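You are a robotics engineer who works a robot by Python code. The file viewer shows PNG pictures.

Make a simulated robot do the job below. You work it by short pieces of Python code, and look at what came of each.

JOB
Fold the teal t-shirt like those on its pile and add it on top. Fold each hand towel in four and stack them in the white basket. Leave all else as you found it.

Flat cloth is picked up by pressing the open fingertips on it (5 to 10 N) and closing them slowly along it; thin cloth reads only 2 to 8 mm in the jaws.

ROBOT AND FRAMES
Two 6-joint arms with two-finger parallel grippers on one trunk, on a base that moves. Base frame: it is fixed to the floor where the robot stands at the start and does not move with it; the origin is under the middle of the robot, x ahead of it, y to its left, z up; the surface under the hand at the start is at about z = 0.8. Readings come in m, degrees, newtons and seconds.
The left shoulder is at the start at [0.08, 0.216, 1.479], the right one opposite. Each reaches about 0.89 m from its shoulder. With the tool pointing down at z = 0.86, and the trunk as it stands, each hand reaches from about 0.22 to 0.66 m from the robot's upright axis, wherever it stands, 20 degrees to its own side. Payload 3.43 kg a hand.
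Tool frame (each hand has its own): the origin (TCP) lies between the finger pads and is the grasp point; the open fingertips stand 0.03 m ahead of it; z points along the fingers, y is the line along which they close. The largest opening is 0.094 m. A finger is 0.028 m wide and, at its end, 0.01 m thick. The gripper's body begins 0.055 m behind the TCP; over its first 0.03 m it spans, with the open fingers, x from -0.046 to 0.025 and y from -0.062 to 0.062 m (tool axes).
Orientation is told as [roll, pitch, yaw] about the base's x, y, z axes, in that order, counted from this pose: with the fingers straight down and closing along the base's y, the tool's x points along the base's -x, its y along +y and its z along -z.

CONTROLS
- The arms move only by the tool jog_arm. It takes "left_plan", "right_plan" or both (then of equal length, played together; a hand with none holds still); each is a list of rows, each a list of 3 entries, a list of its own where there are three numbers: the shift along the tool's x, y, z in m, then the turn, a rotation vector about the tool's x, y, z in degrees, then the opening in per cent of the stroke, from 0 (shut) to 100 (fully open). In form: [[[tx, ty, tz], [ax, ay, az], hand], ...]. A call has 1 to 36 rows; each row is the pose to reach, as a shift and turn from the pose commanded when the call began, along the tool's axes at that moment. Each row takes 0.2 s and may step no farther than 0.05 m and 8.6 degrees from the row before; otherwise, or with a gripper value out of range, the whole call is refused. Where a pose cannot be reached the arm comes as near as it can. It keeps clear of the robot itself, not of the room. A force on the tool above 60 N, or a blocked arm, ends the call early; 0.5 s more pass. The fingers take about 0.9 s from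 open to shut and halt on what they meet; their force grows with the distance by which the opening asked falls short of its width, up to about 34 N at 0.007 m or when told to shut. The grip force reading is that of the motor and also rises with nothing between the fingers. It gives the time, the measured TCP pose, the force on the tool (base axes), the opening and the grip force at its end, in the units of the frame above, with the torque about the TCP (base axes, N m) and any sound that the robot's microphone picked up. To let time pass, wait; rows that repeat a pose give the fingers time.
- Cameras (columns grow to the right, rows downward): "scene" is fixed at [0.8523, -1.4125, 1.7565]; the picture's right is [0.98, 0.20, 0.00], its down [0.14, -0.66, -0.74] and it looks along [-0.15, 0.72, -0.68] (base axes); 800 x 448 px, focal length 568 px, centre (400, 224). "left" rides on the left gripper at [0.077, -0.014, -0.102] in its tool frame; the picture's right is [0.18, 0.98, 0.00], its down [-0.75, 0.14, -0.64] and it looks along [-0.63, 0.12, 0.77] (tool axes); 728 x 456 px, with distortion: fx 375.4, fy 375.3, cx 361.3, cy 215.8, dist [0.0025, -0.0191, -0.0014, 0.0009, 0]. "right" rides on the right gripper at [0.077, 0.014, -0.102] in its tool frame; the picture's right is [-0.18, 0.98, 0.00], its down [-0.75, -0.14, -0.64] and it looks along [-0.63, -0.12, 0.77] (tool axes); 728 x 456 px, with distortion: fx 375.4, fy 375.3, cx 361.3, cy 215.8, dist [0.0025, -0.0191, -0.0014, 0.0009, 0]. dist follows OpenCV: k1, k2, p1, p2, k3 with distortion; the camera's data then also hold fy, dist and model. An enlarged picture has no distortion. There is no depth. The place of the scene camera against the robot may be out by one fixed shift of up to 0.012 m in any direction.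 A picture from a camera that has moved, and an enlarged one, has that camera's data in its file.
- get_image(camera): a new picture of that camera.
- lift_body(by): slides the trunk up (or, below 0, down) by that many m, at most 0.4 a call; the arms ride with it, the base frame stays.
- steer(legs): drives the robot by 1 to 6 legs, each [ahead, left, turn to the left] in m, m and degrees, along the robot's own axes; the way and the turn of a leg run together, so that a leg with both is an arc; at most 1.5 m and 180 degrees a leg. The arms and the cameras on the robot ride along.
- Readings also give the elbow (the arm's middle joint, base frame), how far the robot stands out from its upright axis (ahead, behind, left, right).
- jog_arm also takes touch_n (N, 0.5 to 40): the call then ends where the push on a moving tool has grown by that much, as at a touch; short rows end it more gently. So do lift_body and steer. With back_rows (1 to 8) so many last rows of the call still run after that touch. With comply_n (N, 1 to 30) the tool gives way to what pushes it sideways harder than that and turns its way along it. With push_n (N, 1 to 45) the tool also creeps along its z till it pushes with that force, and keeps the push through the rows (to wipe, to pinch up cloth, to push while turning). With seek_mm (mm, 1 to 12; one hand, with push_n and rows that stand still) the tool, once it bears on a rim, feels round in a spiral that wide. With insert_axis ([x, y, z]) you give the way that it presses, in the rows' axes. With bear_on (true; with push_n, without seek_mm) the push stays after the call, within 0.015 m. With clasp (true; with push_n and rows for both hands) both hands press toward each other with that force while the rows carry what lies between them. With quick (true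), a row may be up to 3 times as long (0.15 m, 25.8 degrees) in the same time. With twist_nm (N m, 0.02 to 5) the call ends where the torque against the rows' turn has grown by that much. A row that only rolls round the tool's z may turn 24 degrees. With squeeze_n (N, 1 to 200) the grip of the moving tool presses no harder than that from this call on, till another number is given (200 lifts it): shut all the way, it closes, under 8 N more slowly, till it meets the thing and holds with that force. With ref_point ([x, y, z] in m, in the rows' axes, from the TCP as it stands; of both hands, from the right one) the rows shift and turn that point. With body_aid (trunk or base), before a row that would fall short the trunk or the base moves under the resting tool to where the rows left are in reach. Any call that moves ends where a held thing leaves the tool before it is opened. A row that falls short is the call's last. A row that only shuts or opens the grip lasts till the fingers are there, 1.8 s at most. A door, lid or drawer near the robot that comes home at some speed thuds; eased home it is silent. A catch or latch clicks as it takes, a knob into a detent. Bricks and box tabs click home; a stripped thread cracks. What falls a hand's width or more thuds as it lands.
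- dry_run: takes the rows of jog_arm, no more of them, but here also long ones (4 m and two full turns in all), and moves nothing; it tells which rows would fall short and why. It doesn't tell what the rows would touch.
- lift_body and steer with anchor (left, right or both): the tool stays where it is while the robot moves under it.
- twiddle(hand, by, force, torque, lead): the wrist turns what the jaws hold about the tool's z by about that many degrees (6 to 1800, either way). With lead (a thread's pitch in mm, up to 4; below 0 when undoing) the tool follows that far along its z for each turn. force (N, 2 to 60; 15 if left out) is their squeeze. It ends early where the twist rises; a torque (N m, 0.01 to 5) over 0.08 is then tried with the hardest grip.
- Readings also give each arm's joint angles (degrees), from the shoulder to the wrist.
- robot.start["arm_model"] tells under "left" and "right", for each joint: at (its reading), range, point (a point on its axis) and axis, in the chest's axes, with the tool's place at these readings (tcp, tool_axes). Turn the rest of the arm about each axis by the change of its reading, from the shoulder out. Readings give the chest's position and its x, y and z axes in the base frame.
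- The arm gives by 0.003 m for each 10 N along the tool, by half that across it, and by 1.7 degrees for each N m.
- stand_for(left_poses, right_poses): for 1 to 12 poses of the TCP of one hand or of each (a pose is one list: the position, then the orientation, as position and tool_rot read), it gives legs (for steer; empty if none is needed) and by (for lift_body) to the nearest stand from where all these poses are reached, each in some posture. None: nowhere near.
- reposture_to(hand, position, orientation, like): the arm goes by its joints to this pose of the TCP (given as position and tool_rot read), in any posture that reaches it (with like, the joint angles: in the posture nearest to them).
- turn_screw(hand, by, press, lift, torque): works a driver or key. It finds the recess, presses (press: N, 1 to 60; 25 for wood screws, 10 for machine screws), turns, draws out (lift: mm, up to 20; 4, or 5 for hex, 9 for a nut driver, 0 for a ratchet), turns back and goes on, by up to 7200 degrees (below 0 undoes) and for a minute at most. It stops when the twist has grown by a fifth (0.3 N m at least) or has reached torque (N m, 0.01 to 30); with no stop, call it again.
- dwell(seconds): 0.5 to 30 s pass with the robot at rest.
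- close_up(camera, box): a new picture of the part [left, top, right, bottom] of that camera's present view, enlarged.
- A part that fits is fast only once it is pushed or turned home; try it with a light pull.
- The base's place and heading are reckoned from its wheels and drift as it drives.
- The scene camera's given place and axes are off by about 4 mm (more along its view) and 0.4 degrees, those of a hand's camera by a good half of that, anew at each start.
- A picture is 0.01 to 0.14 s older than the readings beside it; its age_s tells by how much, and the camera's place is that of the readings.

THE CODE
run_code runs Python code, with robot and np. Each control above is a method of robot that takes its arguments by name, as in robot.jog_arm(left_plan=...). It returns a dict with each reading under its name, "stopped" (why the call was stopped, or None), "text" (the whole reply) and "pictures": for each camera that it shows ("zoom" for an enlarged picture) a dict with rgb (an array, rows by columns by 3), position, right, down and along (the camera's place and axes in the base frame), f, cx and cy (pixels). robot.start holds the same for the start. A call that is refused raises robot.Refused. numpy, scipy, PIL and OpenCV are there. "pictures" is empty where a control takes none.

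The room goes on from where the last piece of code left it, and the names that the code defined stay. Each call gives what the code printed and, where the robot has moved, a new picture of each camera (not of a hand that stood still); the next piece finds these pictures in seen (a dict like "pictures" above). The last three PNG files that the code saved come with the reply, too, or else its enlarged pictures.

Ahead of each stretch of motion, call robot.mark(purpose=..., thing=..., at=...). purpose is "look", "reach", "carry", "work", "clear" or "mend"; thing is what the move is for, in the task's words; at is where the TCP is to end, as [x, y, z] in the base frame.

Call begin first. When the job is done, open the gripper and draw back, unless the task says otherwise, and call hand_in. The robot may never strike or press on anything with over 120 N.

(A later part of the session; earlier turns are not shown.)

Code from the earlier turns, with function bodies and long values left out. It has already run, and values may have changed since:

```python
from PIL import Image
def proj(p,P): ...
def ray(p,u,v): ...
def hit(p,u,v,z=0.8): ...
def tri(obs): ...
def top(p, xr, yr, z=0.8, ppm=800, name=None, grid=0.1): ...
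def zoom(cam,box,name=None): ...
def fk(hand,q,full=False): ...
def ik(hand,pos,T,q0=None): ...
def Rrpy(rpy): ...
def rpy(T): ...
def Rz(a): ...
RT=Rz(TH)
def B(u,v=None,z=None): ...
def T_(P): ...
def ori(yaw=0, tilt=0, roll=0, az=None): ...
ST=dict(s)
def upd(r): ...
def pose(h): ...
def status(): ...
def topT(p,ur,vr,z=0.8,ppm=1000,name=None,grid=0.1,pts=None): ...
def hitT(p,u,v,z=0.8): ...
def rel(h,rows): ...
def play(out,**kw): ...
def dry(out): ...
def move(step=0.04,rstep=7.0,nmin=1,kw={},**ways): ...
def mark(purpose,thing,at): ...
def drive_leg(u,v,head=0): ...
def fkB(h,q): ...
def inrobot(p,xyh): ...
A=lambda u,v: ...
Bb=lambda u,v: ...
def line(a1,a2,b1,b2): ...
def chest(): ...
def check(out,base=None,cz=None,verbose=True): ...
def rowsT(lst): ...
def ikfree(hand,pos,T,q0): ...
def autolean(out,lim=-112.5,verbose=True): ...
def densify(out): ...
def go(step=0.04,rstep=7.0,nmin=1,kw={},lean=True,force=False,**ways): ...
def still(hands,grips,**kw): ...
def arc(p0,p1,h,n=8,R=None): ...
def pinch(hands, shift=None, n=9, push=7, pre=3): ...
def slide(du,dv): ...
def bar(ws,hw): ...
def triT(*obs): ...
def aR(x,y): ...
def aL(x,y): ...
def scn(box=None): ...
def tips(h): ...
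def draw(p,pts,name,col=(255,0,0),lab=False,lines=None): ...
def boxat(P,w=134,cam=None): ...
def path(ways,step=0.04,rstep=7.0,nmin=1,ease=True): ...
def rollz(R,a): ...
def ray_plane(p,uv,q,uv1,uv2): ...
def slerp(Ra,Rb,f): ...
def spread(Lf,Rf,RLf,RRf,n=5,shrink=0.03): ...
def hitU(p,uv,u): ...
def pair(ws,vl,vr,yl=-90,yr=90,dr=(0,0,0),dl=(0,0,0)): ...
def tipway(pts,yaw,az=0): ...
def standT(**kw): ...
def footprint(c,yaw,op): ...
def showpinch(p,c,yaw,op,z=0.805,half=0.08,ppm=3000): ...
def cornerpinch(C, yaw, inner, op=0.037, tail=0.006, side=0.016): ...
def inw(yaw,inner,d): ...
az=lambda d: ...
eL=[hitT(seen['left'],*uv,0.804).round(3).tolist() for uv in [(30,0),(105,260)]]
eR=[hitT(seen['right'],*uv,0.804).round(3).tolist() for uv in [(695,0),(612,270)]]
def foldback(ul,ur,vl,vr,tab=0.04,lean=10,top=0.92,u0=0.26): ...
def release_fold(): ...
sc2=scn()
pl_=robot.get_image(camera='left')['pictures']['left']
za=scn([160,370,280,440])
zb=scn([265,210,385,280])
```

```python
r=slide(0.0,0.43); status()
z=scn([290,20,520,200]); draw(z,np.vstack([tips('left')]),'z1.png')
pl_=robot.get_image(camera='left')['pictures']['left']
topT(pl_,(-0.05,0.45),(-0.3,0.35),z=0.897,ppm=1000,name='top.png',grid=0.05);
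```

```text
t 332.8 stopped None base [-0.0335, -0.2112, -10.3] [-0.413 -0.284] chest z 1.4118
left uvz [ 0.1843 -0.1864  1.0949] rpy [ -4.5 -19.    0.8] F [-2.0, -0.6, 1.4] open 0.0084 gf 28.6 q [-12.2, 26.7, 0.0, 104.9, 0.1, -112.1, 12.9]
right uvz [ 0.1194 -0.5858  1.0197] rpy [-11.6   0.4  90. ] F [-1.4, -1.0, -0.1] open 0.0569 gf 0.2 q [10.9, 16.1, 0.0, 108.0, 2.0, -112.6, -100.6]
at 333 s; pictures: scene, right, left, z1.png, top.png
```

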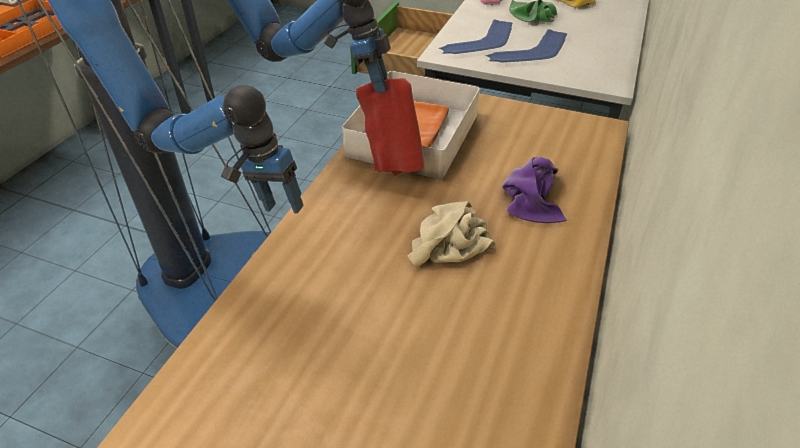

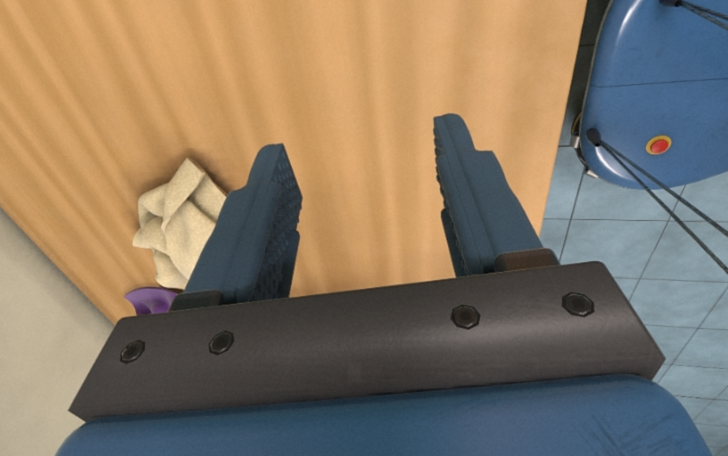

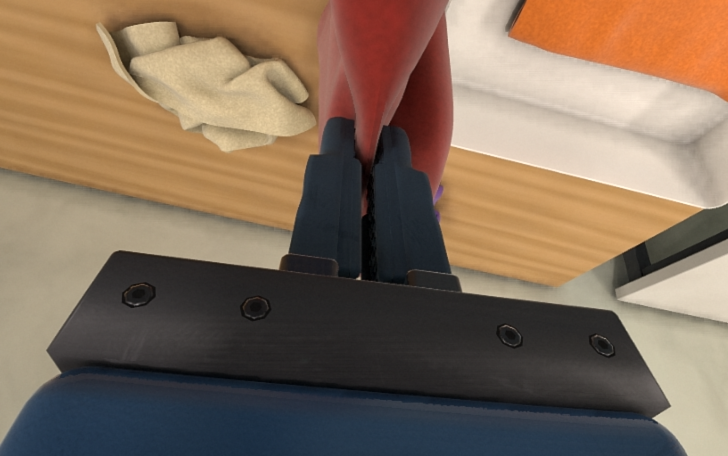

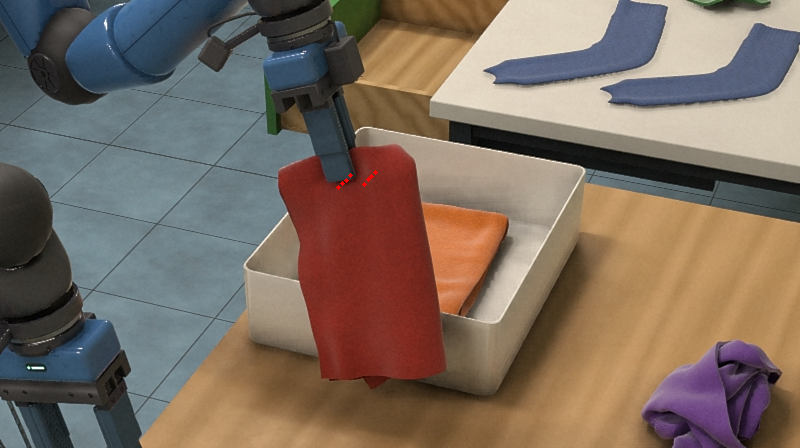

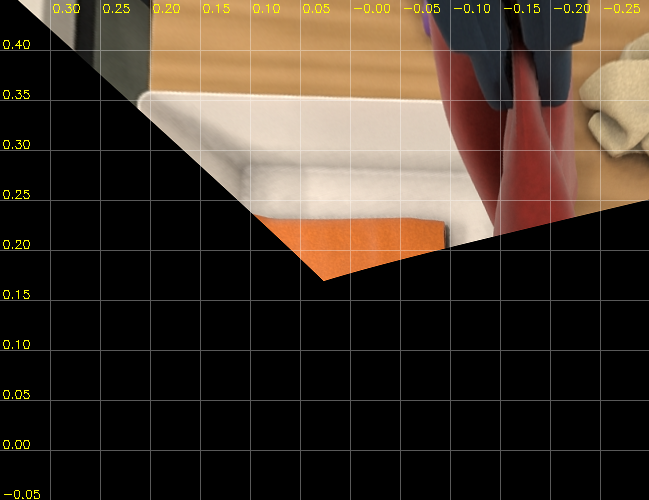

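```python
o=[hitT(pl_,*uv,0.82).round(3) for uv in [(510,35),(700,88)]]; print(o)
uc=(o[0][0]+o[1][0])/2-0.076; print(uc)
def lay_in(hand,uc,zst,ang=-1.7,vend=0.148,other={}):
    Rb=ori(ang); k=-np.tan(np.radians(ang))
    P=[(-0.10,1.06),(-0.01,0.985),(0.065,max(0.935,zst+0.11)),(0.125,zst+0.075),(vend,zst+0.056)]
    W=[((uc+k*(v-0.04),v,z),Rb) for v,z in P]; W[-1]=(W[-1][0],ori(ang,6,az=90))
    return go(step=0.022,**{hand:W},**other)
r=lay_in('left',uc,0.821); status()
z=scn([335,40,515,180]); Image.fromarray(z['rgb']).save('z1.png')
```

```text
[array([ 0.27 , -0.064,  0.82 ]), array([0.274, 0.14 , 0.82 ])]
0.196
left lean [2, 5, 8, 11, 13, 11, 8, 5, 1, 0, 0, 0, 0, 0, 0, 0, 0, 0, 0, 0]
t 340.6 stopped None base [-0.0319, -0.2057, -9.9] [-0.412 -0.278] chest z 1.4118
left uvz [0.1992 0.1497 0.8761] rpy [ 5.8  0.  -2. ] F [-0.9, -2.8, 1.9] open 0.0084 gf 28.4 q [20.9, 37.8, 0.0, 46.5, -5.4, -82.2, -21.7]
right uvz [ 0.1189 -0.5831  1.0206] rpy [-11.7   0.5  90.1] F [-0.4, -0.1, -0.1] open 0.0569 gf 0.1 q [10.9, 16.1, 0.0, 108.0, 2.0, -112.6, -100.6]
at 341 s; pictures: scene, left, z1.png
```

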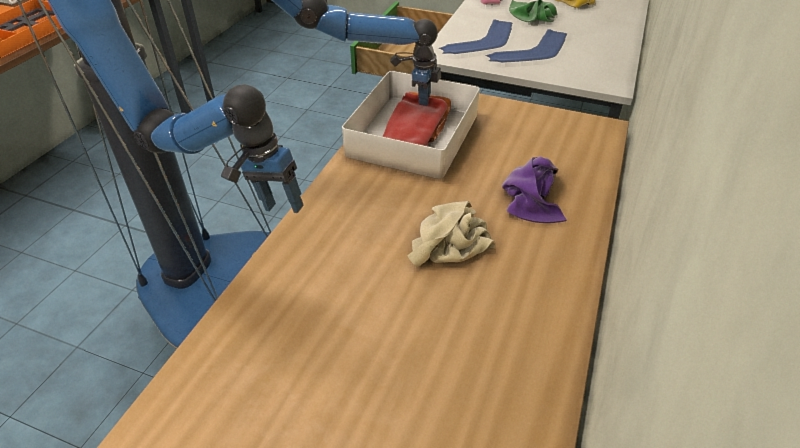

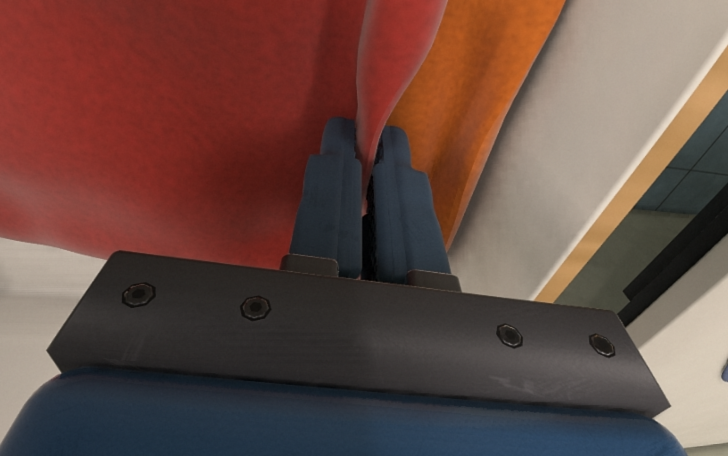

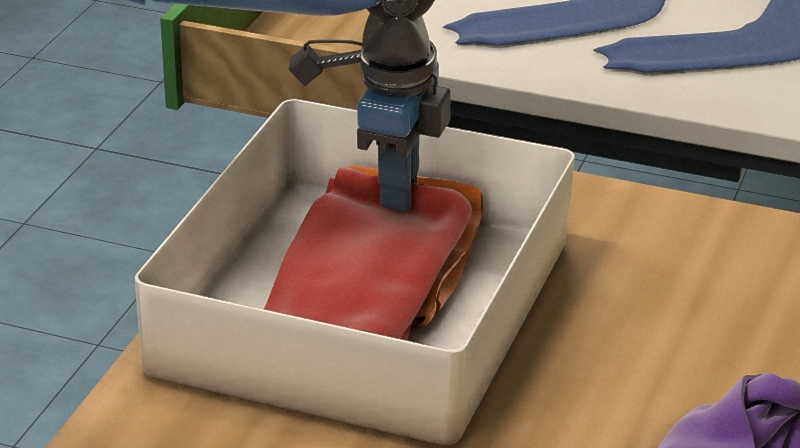

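```python
z=scn([370,80,480,160]); Image.fromarray(z['rgb']).save('z1.png')
print([hitT(z,*uv,0.81).round(3).tolist() for uv in [(400,310),(470,100)]])
zoom('left',[340,0,600,290],'z2.png');
```

```text
[[0.219, 0.036, 0.81], [0.184, 0.256, 0.81]]
at 341 s; pictures: z1.png, z2.png
```

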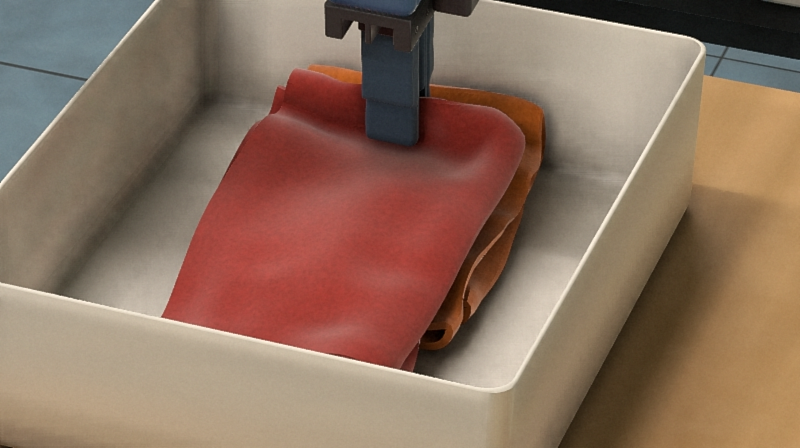

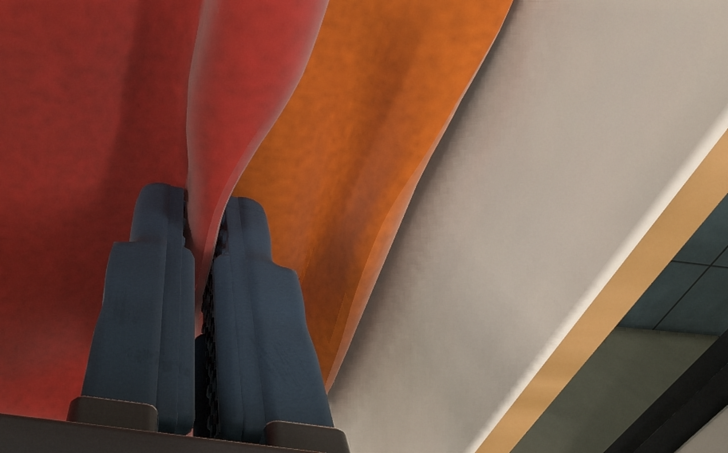

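```python
mark('mend','orange hand towel',(0.2,0.03,0.90))
r=go(left=[((0.198,0.11,0.925),ori(-1.7)),((0.195,0.04,1.0),None),((0.195,-0.01,1.085),None),((0.195,0.02,1.17),None)],
     right=[((0.125,-0.40,1.03),ori(0),60)],step=0.035,rstep=8); status()
r=slide(0.0,0.36); status()
z=scn([345,70,485,175]); Image.fromarray(z['rgb']).save('z1.png')
```

```text
left lean [0, 0, 0, 0, 0, 0, 1, 9, 15, 20, 25, 29, 31]
right lean [0, 2, 3, 4, 6, 7, 8, 9, 10, 11, 12, 13, 13]
t 344.0 stopped None base [-0.0319, -0.2057, -9.9] [-0.412 -0.278] chest z 1.4118
left uvz [0.1964 0.0201 1.1698] rpy [  6.8 -30.3  -3.4] F [1.6, -1.1, 0.6] open 0.0084 gf 28.1 q [9.8, 29.1, 0.0, 114.3, -0.3, -112.4, -11.0]
right uvz [ 0.1257 -0.4001  1.03  ] rpy [  2.8 -12.5  -0.2] F [0.0, -2.1, 2.5] open 0.0569 gf 0.0 q [-12.5, 17.4, 0.0, 107.8, 0.1, -112.4, 12.0]
t 347.2 stopped None base [0.0283, 0.1432, -9.7] [-0.411  0.076] chest z 1.4118
left uvz [0.1961 0.3784 1.1692] rpy [  6.7 -30.2  -3.1] F [-1.0, -2.0, 0.8] open 0.0084 gf 27.8 q [9.8, 29.1, 0.0, 114.2, -0.3, -112.4, -11.0]
right uvz [ 0.1269 -0.0417  1.03  ] rpy [  2.7 -12.5   0. ] F [-1.1, -1.0, -0.4] open 0.0569 gf 0.2 q [-12.6, 17.4, 0.0, 107.8, 0.1, -112.5, 12.0]
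at 347 s; pictures: scene, right, left, z1.png
```

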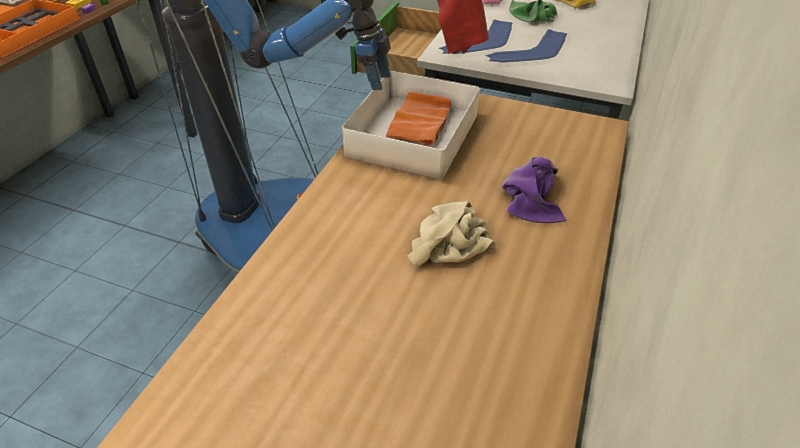

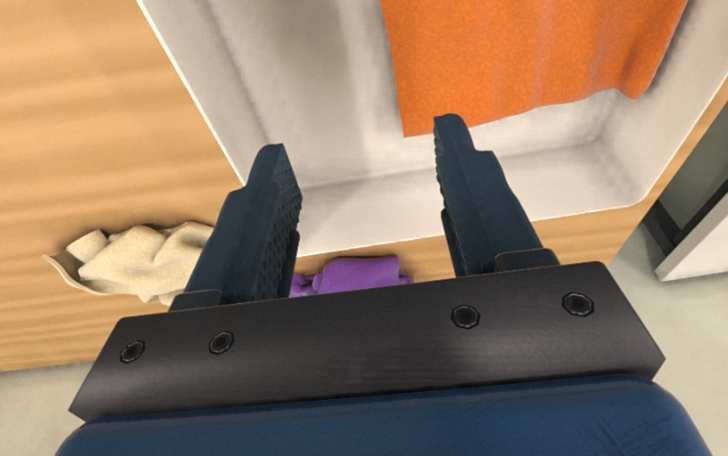

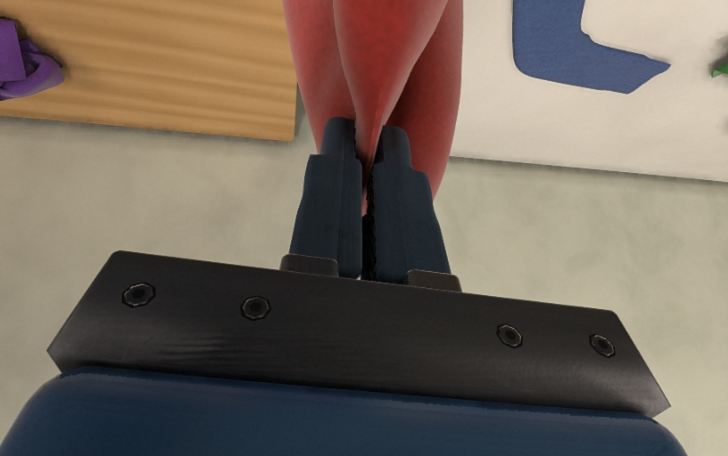

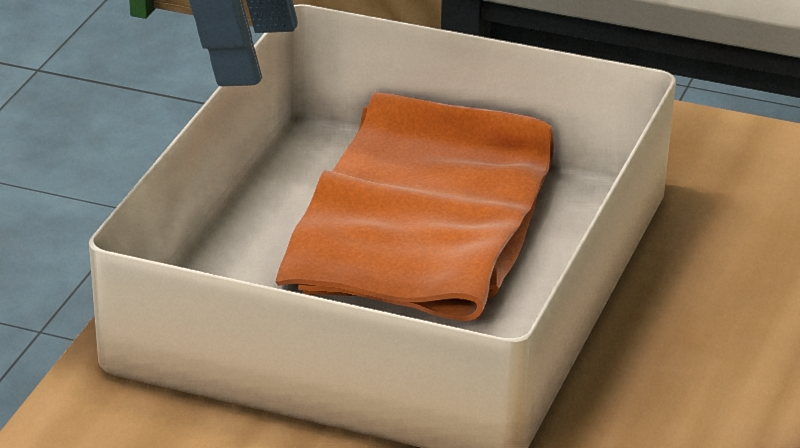

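```python
status()
for c in ['scene','left','right']:
    r=robot.get_image(camera=c)
    p=r['pictures'][c]
    globals()['P_'+c]=p
    from PIL import Image
    Image.fromarray(p['rgb']).save(f'/tmp/{c}.png')
```

```text
t 347.2 stopped None base [0.0283, 0.1432, -9.7] [-0.411  0.076] chest z 1.4118
left uvz [0.1961 0.3784 1.1692] rpy [  6.7 -30.2  -3.1] F [-1.0, -2.0, 0.8] open 0.0084 gf 27.8 q [9.8, 29.1, 0.0, 114.2, -0.3, -112.4, -11.0]
right uvz [ 0.1269 -0.0417  1.03  ] rpy [  2.7 -12.5   0. ] F [-1.1, -1.0, -0.4] open 0.0569 gf 0.2 q [-12.6, 17.4, 0.0, 107.8, 0.1, -112.5, 12.0]
at 351 s; pictures: scene.png, left.png, right.png
```

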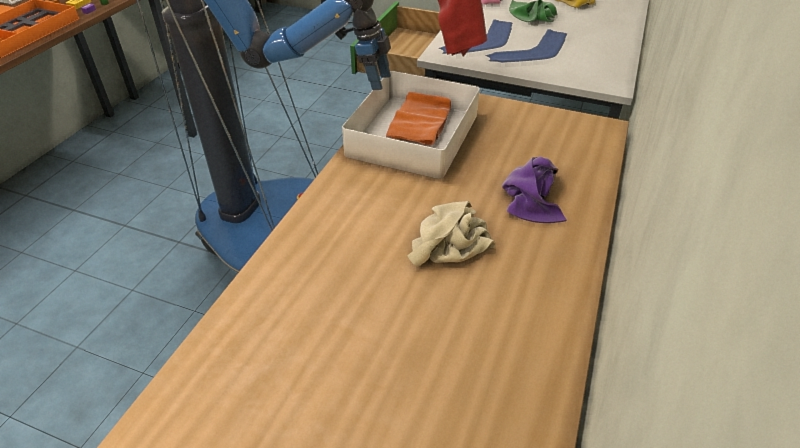

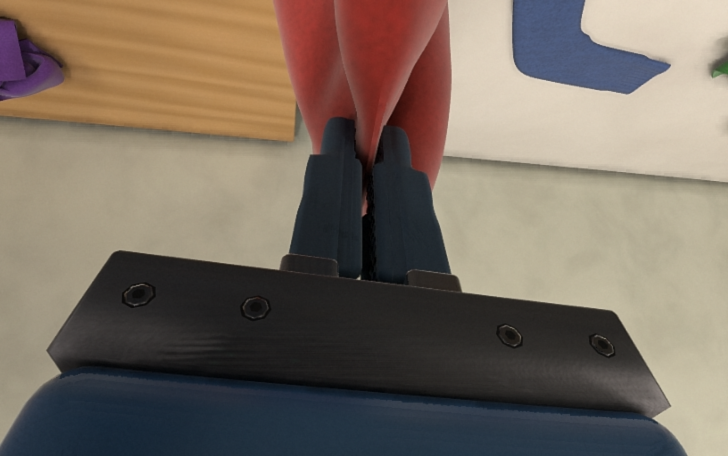

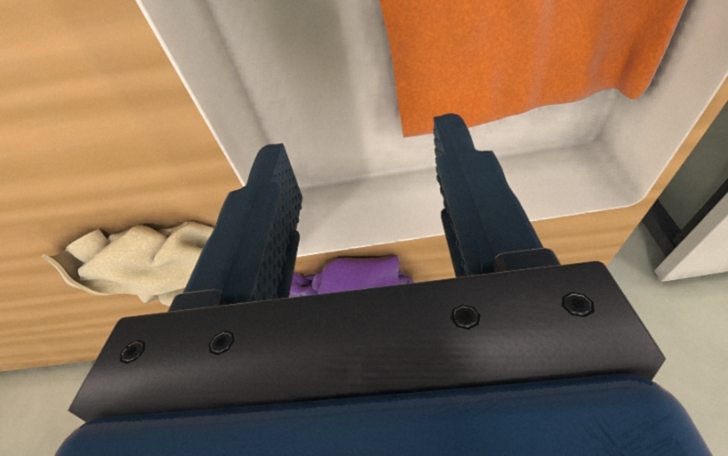

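```python
p=scn([340,60,500,180]); Image.fromarray(p['rgb']).save('/tmp/a.png')
topT(p,(0.0,0.4),(-0.2,0.3),z=0.817,ppm=1600,name='/tmp/b.png',grid=0.05)
pr=robot.get_image(camera='right')['pictures']['right']
topT(pr,(0.0,0.4),(-0.2,0.3),z=0.817,ppm=1600,name='/tmp/c.png',grid=0.05)
```

```text
at 353 s; pictures: a.png, b.png, c.png
```

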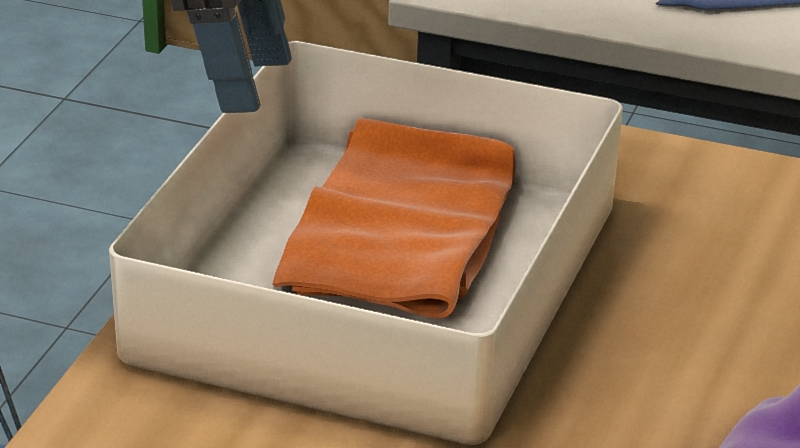

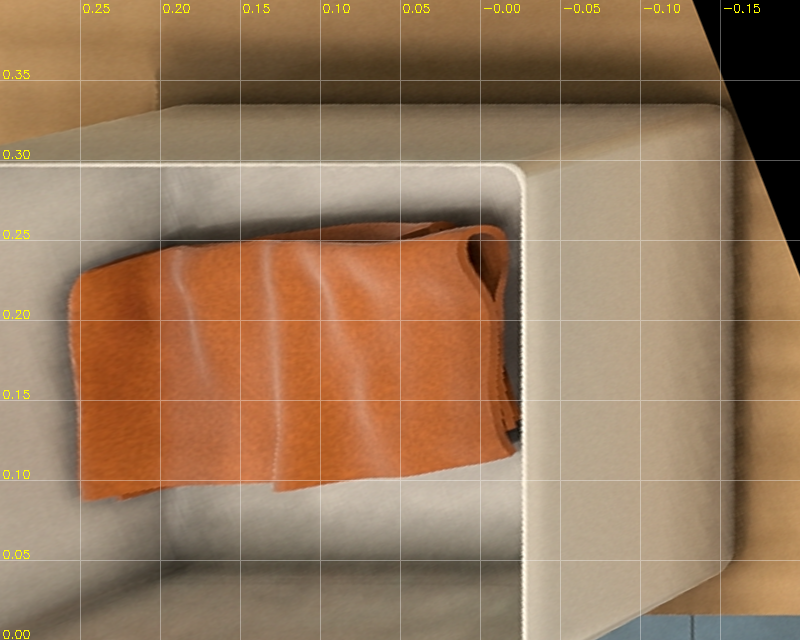

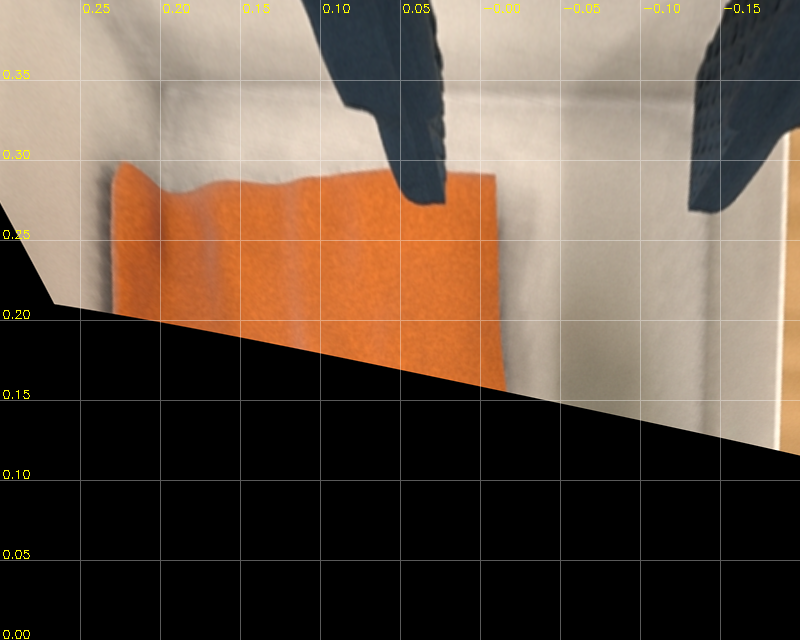

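```python
p=scn([380,100,460,150]); Image.fromarray(p['rgb']).save('/tmp/a.png')
pz=zoom('right',[330,0,728,200],'/tmp/b.png')
```

```text
at 353 s; pictures: a.png, b.png
```

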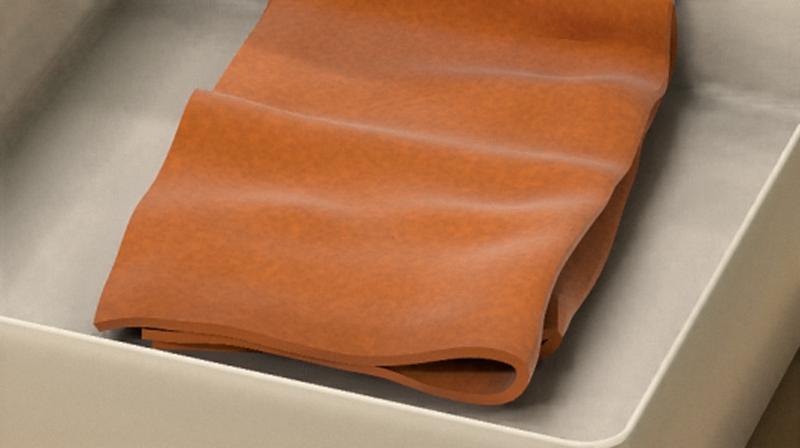

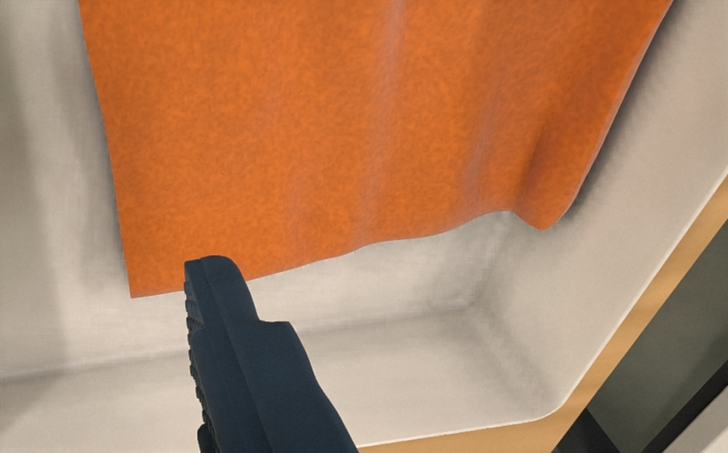

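```python
mark('mend','orange hand towel',(0.2,-0.02,0.85))
go(right=[((0.19,0.035,0.92),ori(-1.5),35),((0.2,0.047,0.857),ori(-1.5),28)],step=0.035,lean=False)
status()
p,R=pose('right'); d=R.T@(RT@np.array([-0.002,-0.066,0]))
rows=[[[0,0,0],[0,0,0],28.]]*3+[[(d*k/7).round(5).tolist(),[0,0,0],28.] for k in range(1,8)]
r=upd(robot.jog_arm(right_plan=rows,push_n=4.5)); print(r['stopped']); status()
p=scn([340,60,500,180]); Image.fromarray(p['rgb']).save('/tmp/a.png')
```

```text
t 355.0 stopped None base [0.0282, 0.143, -9.7] [-0.411  0.076] chest z 1.4118
left uvz [0.1962 0.3774 1.1694] rpy [  6.7 -30.2  -3.2] F [-1.3, -1.7, 1.4] open 0.0084 gf 28.0 q [9.8, 29.1, 0.0, 114.2, -0.3, -112.4, -11.0]
right uvz [0.1997 0.0468 0.8576] rpy [-0.1 -0.1 -1.7] F [0.7, -0.3, 2.0] open 0.025 gf 0.0 q [-20.0, 39.3, 0.0, 40.7, -0.1, -79.9, 21.3]
None
t 357.6 stopped None base [0.0283, 0.143, -9.7] [-0.411  0.076] chest z 1.4118
left uvz [0.1958 0.3773 1.1696] rpy [  6.7 -30.2  -3.2] F [-1.3, -1.7, 1.5] open 0.0084 gf 28.3 q [9.8, 29.1, 0.0, 114.2, -0.3, -112.4, -11.0]
right uvz [ 0.1976 -0.0199  0.8507] rpy [ 0.  -0.1 -1.7] F [-0.4, 1.0, 3.8] open 0.025 gf 0.3 q [-13.4, 33.9, 0.0, 49.0, 0.0, -82.8, 14.7]
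at 358 s; pictures: scene, right, a.png
```

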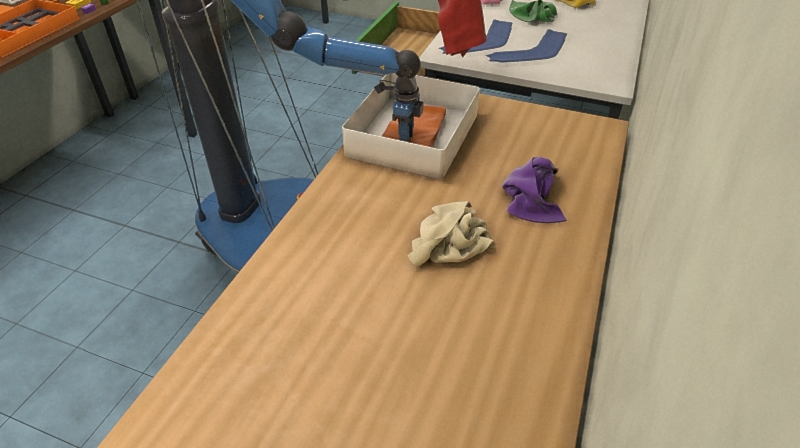

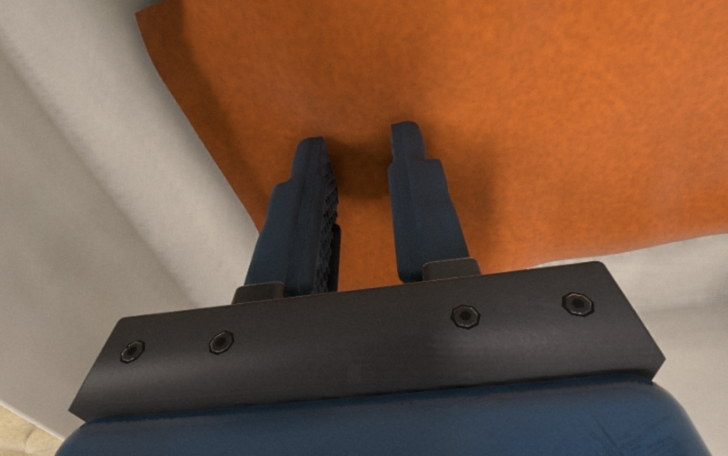

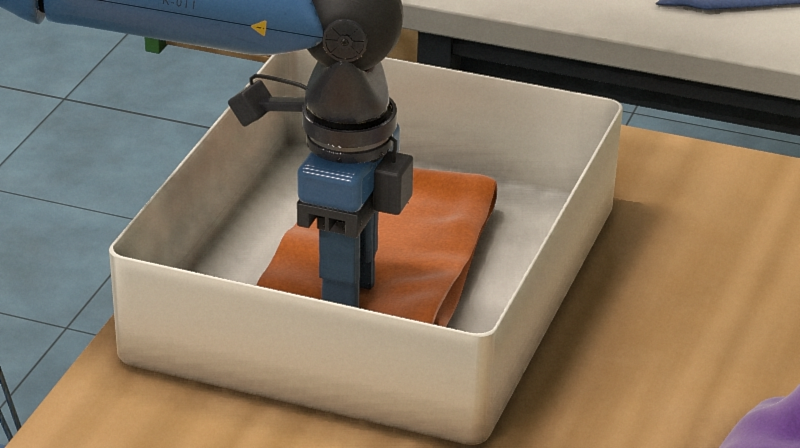

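```python
topT(p,(0.0,0.4),(-0.2,0.3),z=0.822,ppm=1600,name='/tmp/b.png',grid=0.05) if isinstance(p,dict) else None
pr=robot.get_image(camera='right')['pictures']['right']
topT(pr,(0.0,0.4),(-0.2,0.3),z=0.822,ppm=1600,name='/tmp/c.png',grid=0.05)
```

```text
at 358 s; pictures: b.png, c.png
```

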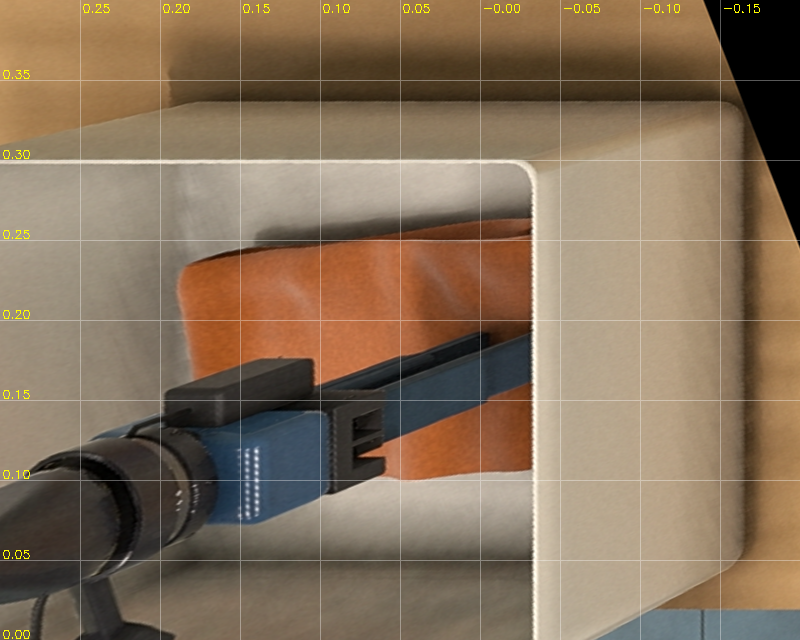

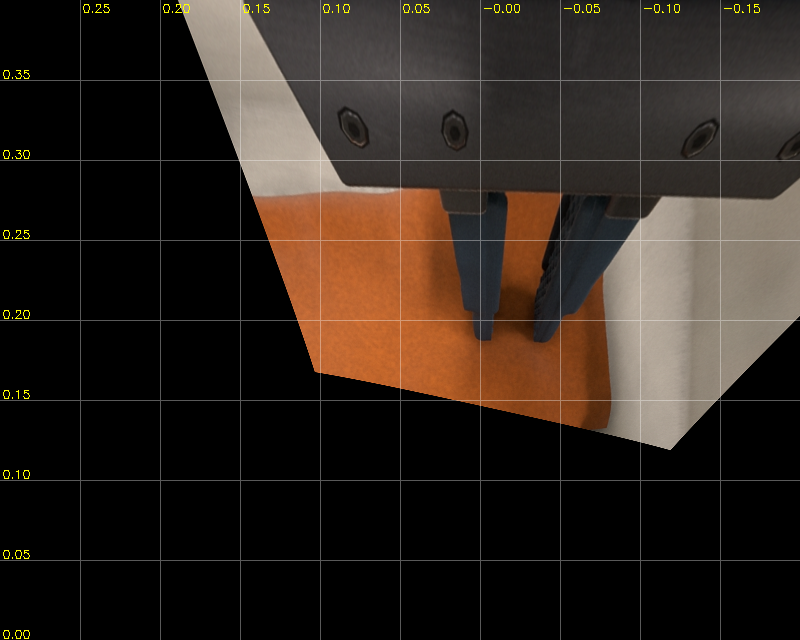

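```python
mark('clear','orange hand towel',(-0.05,-0.21,1.08))
go(right=[((0.195,-0.022,0.90),ori(-1.5),28),((0.14,-0.07,1.0),ori(8,10),35),((-0.05,-0.21,1.08),ori(28,33),60)],step=0.045)
mark('carry','red hand towel',(0.196,-0.075,1.10))
go(left=[((0.198,0.15,1.165),ori(-1.5,20,az=-10),0),((0.2,-0.045,1.16),ori(-1.5,20,az=-35),0),((0.2,-0.06,1.11),ori(-1.5,18,az=-55),0)],step=0.035)
status()
```

```text
right lean [0, 0, 0, 0, 0, 0, 0, 1, 1, 2, 31]
DRY: right hand would fall short: row 12, 13, 14 (row 12: joint 3 at its end (1 is at the shoulder); short by 0.006 m and 8.0 degrees; no clear posture reaches the last pose from here; it does with the base -0.071 m ahead and 0.071 to the left; it does with the tool turned by [-14.0, -12.0, -24.0] degrees about the base axes; with body_aid the robot looks for a place from which the rows are in reach)
Traceback (most recent call last):
  File "code123", line 2, in <module>
    go(right=[((0.195,-0.022,0.90),ori(-1.5),28),((0.14,-0.07,1.0),ori(8,10),35),((-0.05,-0.21,1.08),ori(28,33),60)],step=0.045)
    ~~^^^^^^^^^^^^^^^^^^^^^^^^^^^^^^^^^^^^^^^^^^^^^^^^^^^^^^^^^^^^^^^^^^^^^^^^^^^^^^^^^^^^^^^^^^^^^^^^^^^^^^^^^^^^^^^^^^^^^^^^^^
  File "code12", line 50, in go
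    if not force: raise RuntimeError('not in reach')
                  ^^^^^^^^^^^^^^^^^^^^^^^^^^^^^^^^^^
RuntimeError: not in reach
at 358 s; pictures: scene
```

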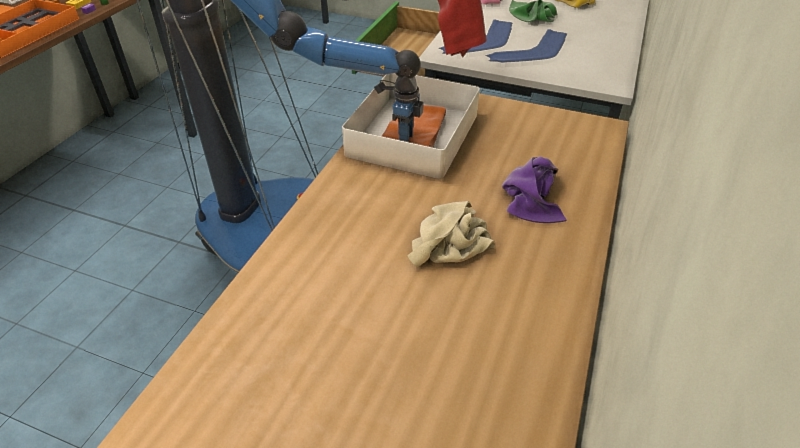

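```python
def test(lean=True,step=0.04,**ways):
    out=path(ways,step,7.0,1)
    if lean: out=autolean(out)
    out=densify(out); d=dry(out); print(len(next(iter(out.values()))),d[:400]); return out
for P,R in [((0.02,-0.26,1.05),ori(35,30)),((0.0,-0.27,1.04),ori(35,30)),((0.03,-0.3,1.05),ori(45,30))]:
    test(right=[((0.195,-0.022,0.90),ori(-1.5),28),((0.14,-0.07,1.0),ori(8,10),35),(P,R,60)])
```

```text
right lean [0, 0, 0, 0, 0, 0, 0, 0, 0, 0, 1, 2]
12 every row is in reach
right lean [0, 0, 0, 0, 0, 0, 0, 0, 0, 0, 1, 2]
12 every row is in reach
right lean [0, 0, 0, 0, 0, 0, 0, 0, 1, 4, 7, 8]
12 every row is in reach
at 358 s; pictures: scene
```

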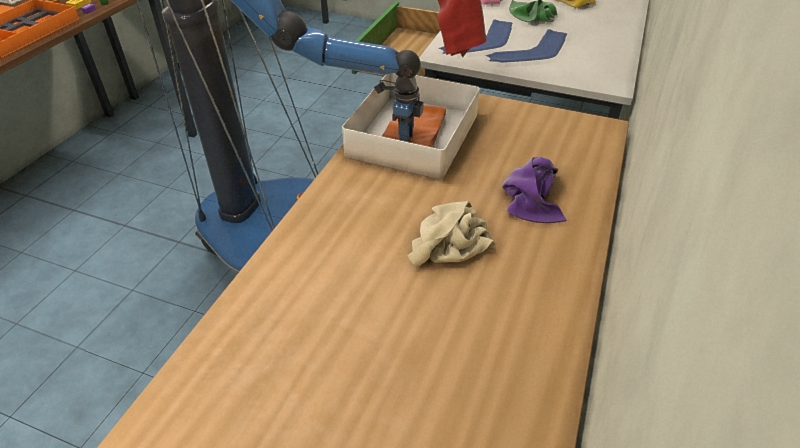

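```python
mark('clear','orange hand towel',(0.0,-0.25,1.045))
go(right=[((0.195,-0.022,0.90),ori(-1.5),28),((0.14,-0.07,1.0),ori(8,10),35),((0.0,-0.25,1.045),ori(35,30),60)],step=0.045)
mark('carry','red hand towel',(0.196,-0.06,1.11))
go(left=[((0.198,0.15,1.165),ori(-1.5,20,az=-10),0),((0.2,-0.035,1.16),ori(-1.5,20,az=-35),0),((0.2,-0.05,1.115),ori(-1.5,18,az=-50),0)],step=0.035)
status()
```

```text
right lean [0, 0, 0, 0, 0, 0, 0, 0, 0, 1, 2]
left lean [1, 3, 5, 7, 8, 8, 9, 8, 7, 5, 2, 0, 0, 0, 0]
t 364.8 stopped None base [0.0283, 0.143, -9.7] [-0.411  0.076] chest z 1.4118
left uvz [ 0.2003 -0.0492  1.1157] rpy [-13.3 -11.9  -0.3] F [-0.3, -1.2, 0.6] open 0.0082 gf 27.4 q [-30.3, 44.0, 0.0, 77.4, 5.8, -104.5, 31.3]
right uvz [ 0.0016 -0.2506  1.0447] rpy [ -1.6 -31.2  35.9] F [0.4, 1.1, 0.8] open 0.0547 gf 0.0 q [33.7, -1.8, 0.0, 130.9, 31.1, -112.5, -53.1]
at 365 s; pictures: scene, right, left
```

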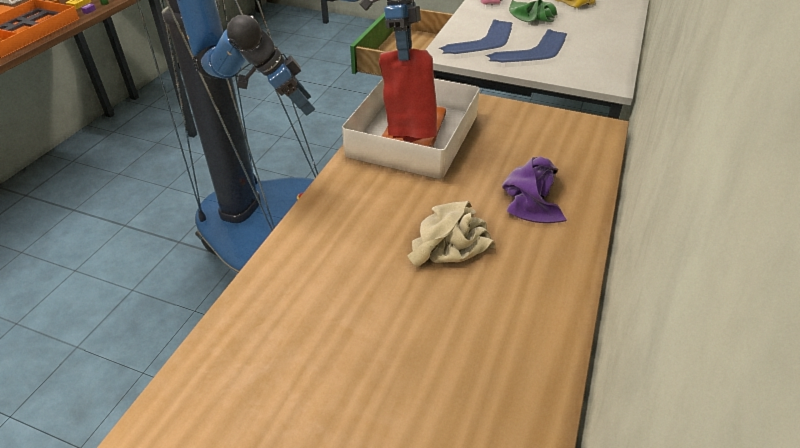

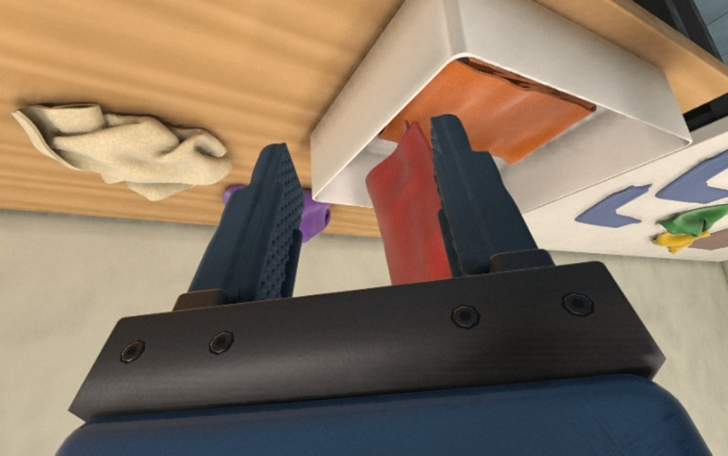

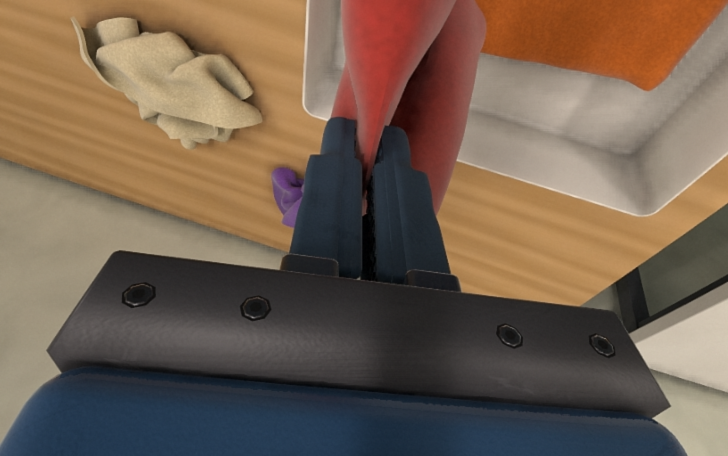

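```python
pa=scn([350,40,490,170]); Image.fromarray(pa['rgb']).save('/tmp/a.png')
pb=zoom('right',[340,40,620,220],'/tmp/b.png')
print(pa['rgb'].shape,pb['rgb'].shape)
```

```text
(448, 800, 3) (453, 728, 3)
at 368 s; pictures: a.png, b.png
```

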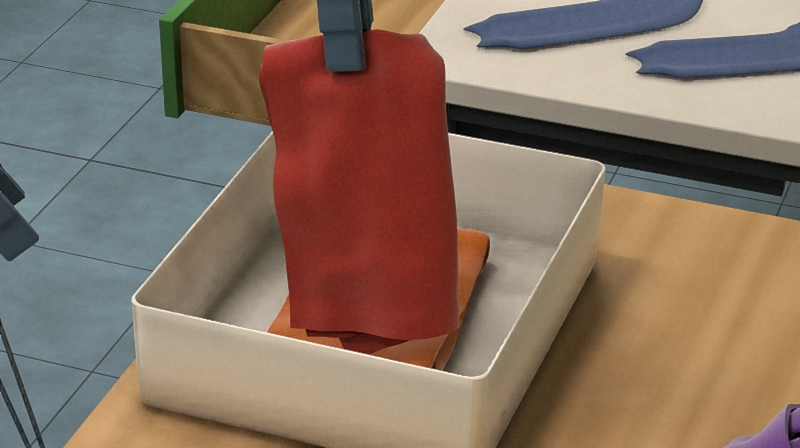

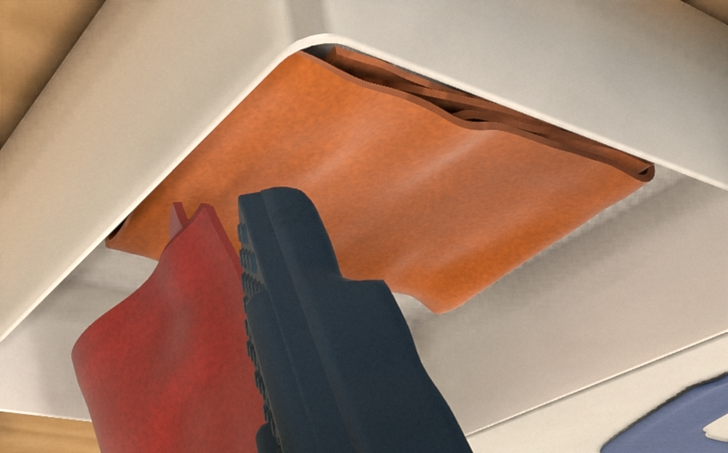

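```python
print(triT((pa,291,327),(pb,205,205)))
print(triT((pa,459,328),(pb,72,345)))
print(triT((pa,307,336),(pb,178,203)))
print(triT((pa,291,327),(pb,178,203)))
for n,(x,y) in dict(nearend=(303,50),nearnose=(645,178),farnose=(440,313),farend=(107,245)).items(): print(n,hitT(pb,x,y,0.826).round(3))
print(hitT(pa,489,236,0.826))
pl=robot.get_image(camera='left')['pictures']['left']
topT(pl,(0.0,0.4),(-0.2,0.3),z=0.826,ppm=1600,name='/tmp/c.png',grid=0.05)
```

```text
([0.158, -0.1005, 0.8827], [0.0012, 0.0012])
([0.2908, -0.0884, 0.8935], [0.0101, 0.0101])
([0.1716, -0.1023, 0.8761], [0.0011, 0.0011])
([0.1607, -0.1099, 0.8856], [0.0021, 0.0021])
nearend [ 0.123 -0.068  0.826]
nearnose [0.131 0.164 0.826]
farnose [0.285 0.182 0.826]
farend [ 0.282 -0.072  0.826]
[0.2368768  0.17728109 0.826     ]
at 368 s; pictures: c.png
```

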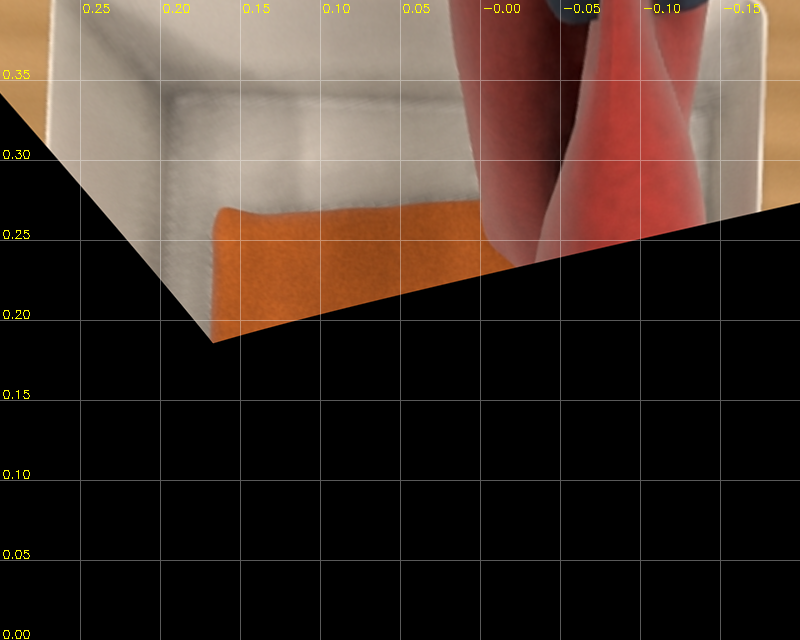

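```python
def rayT(p,x,y):
    a=T_(hit(p,x,y,0.8)); c=T_(p['position']); d=a-c; return c,d/np.linalg.norm(d)
for x,y in [(245,200),(330,250),(385,285),(430,380),(465,450)]:
    c,d=rayT(pb,x,y)
    print((x,y),[ (c+d*(uu-c[0])/d[0]).round(3).tolist() for uu in (0.15,0.29)])
pl2=zoom('left',[300,0,560,160],'/tmp/a.png')
for x,y in [(485,30),(470,100),(455,160),(440,220)]:
    c,d=rayT(pl,x,y); print('L',(x,y),[(c+d*(uu-c[0])/d[0]).round(3).tolist() for uu in (0.24,0.27,0.29)])
for x,y in [(372,353),(345,342),(400,340)]:
    c,d=rayT(pa,x,y); print('S',(x,y),[(c+d*(vv-c[1])/d[1]).round(3).tolist() for vv in (-0.1,-0.07,-0.04)])
pa2=scn([375,120,445,150]); Image.fromarray(pa2['rgb']).save('/tmp/b.png')
```

```text
(245, 200) [[0.15, -0.086, 0.883], [0.29, 0.036, 0.768]]
(330, 250) [[0.15, -0.045, 0.898], [0.29, 0.099, 0.792]]
(385, 285) [[0.15, -0.018, 0.91], [0.29, 0.142, 0.809]]
(430, 380) [[0.15, -0.003, 0.952], [0.29, 0.164, 0.874]]
(465, 450) [[0.15, 0.009, 0.981], [0.29, 0.182, 0.92]]
L (485, 30) [[0.24, -0.005, 0.863], [0.27, 0.003, 0.788], [0.29, 0.008, 0.738]]
L (470, 100) [[0.24, -0.009, 0.973], [0.27, -0.002, 0.922], [0.29, 0.003, 0.889]]
L (455, 160) [[0.24, -0.012, 1.035], [0.27, -0.006, 0.998], [0.29, -0.002, 0.974]]
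L (440, 220) [[0.24, -0.014, 1.08], [0.27, -0.009, 1.054], [0.29, -0.005, 1.036]]
S (372, 353) [[0.226, -0.1, 0.873], [0.216, -0.07, 0.851], [0.205, -0.04, 0.83]]
S (345, 342) [[0.204, -0.1, 0.878], [0.192, -0.07, 0.856], [0.181, -0.04, 0.835]]
S (400, 340) [[0.25, -0.1, 0.891], [0.239, -0.07, 0.87], [0.229, -0.04, 0.848]]
at 368 s; pictures: a.png, b.png
```

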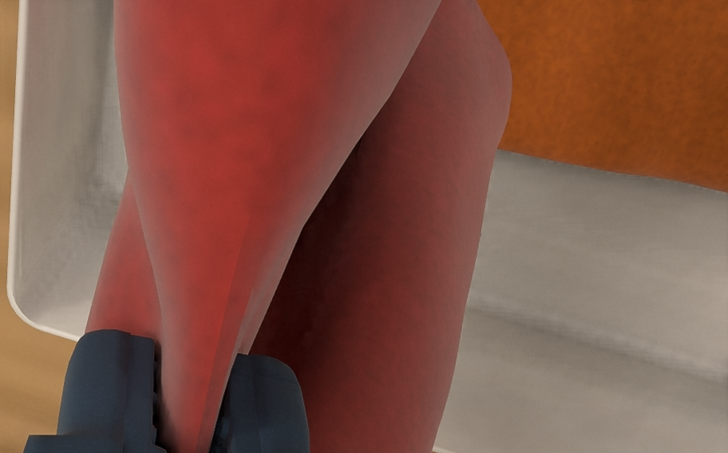

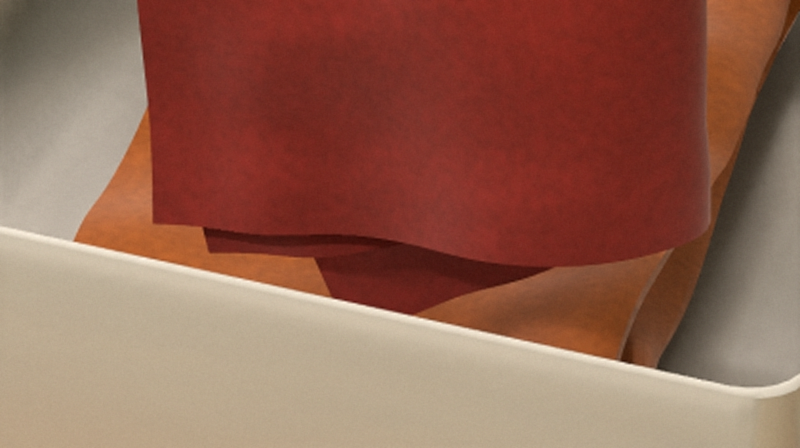

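```python
mark('look','red hand towel',(0.0,-0.215,1.035))
go(right=[((0.0,-0.215,1.035),ori(42,34),100)],step=0.03)
status()
pb=zoom('right',[240,0,520,280],'/tmp/b.png')
pa=scn([350,40,490,170])
```

```text
t 369.1 stopped None base [0.0283, 0.143, -9.7] [-0.411  0.076] chest z 1.4118
left uvz [ 0.2003 -0.0492  1.1158] rpy [-13.3 -11.9  -0.3] F [-0.3, -1.1, 0.7] open 0.0082 gf 27.6 q [-30.4, 44.1, 0.0, 77.4, 5.8, -104.4, 31.3]
right uvz [-8.0000e-04 -2.1480e-01  1.0345e+00] rpy [ -0.1 -34.1  42. ] F [-1.3, 0.0, 1.8] open 0.0938 gf 0.1 q [30.8, -4.5, 0.0, 130.5, 35.0, -110.8, -55.9]
at 369 s; pictures: scene, right, b.png
```

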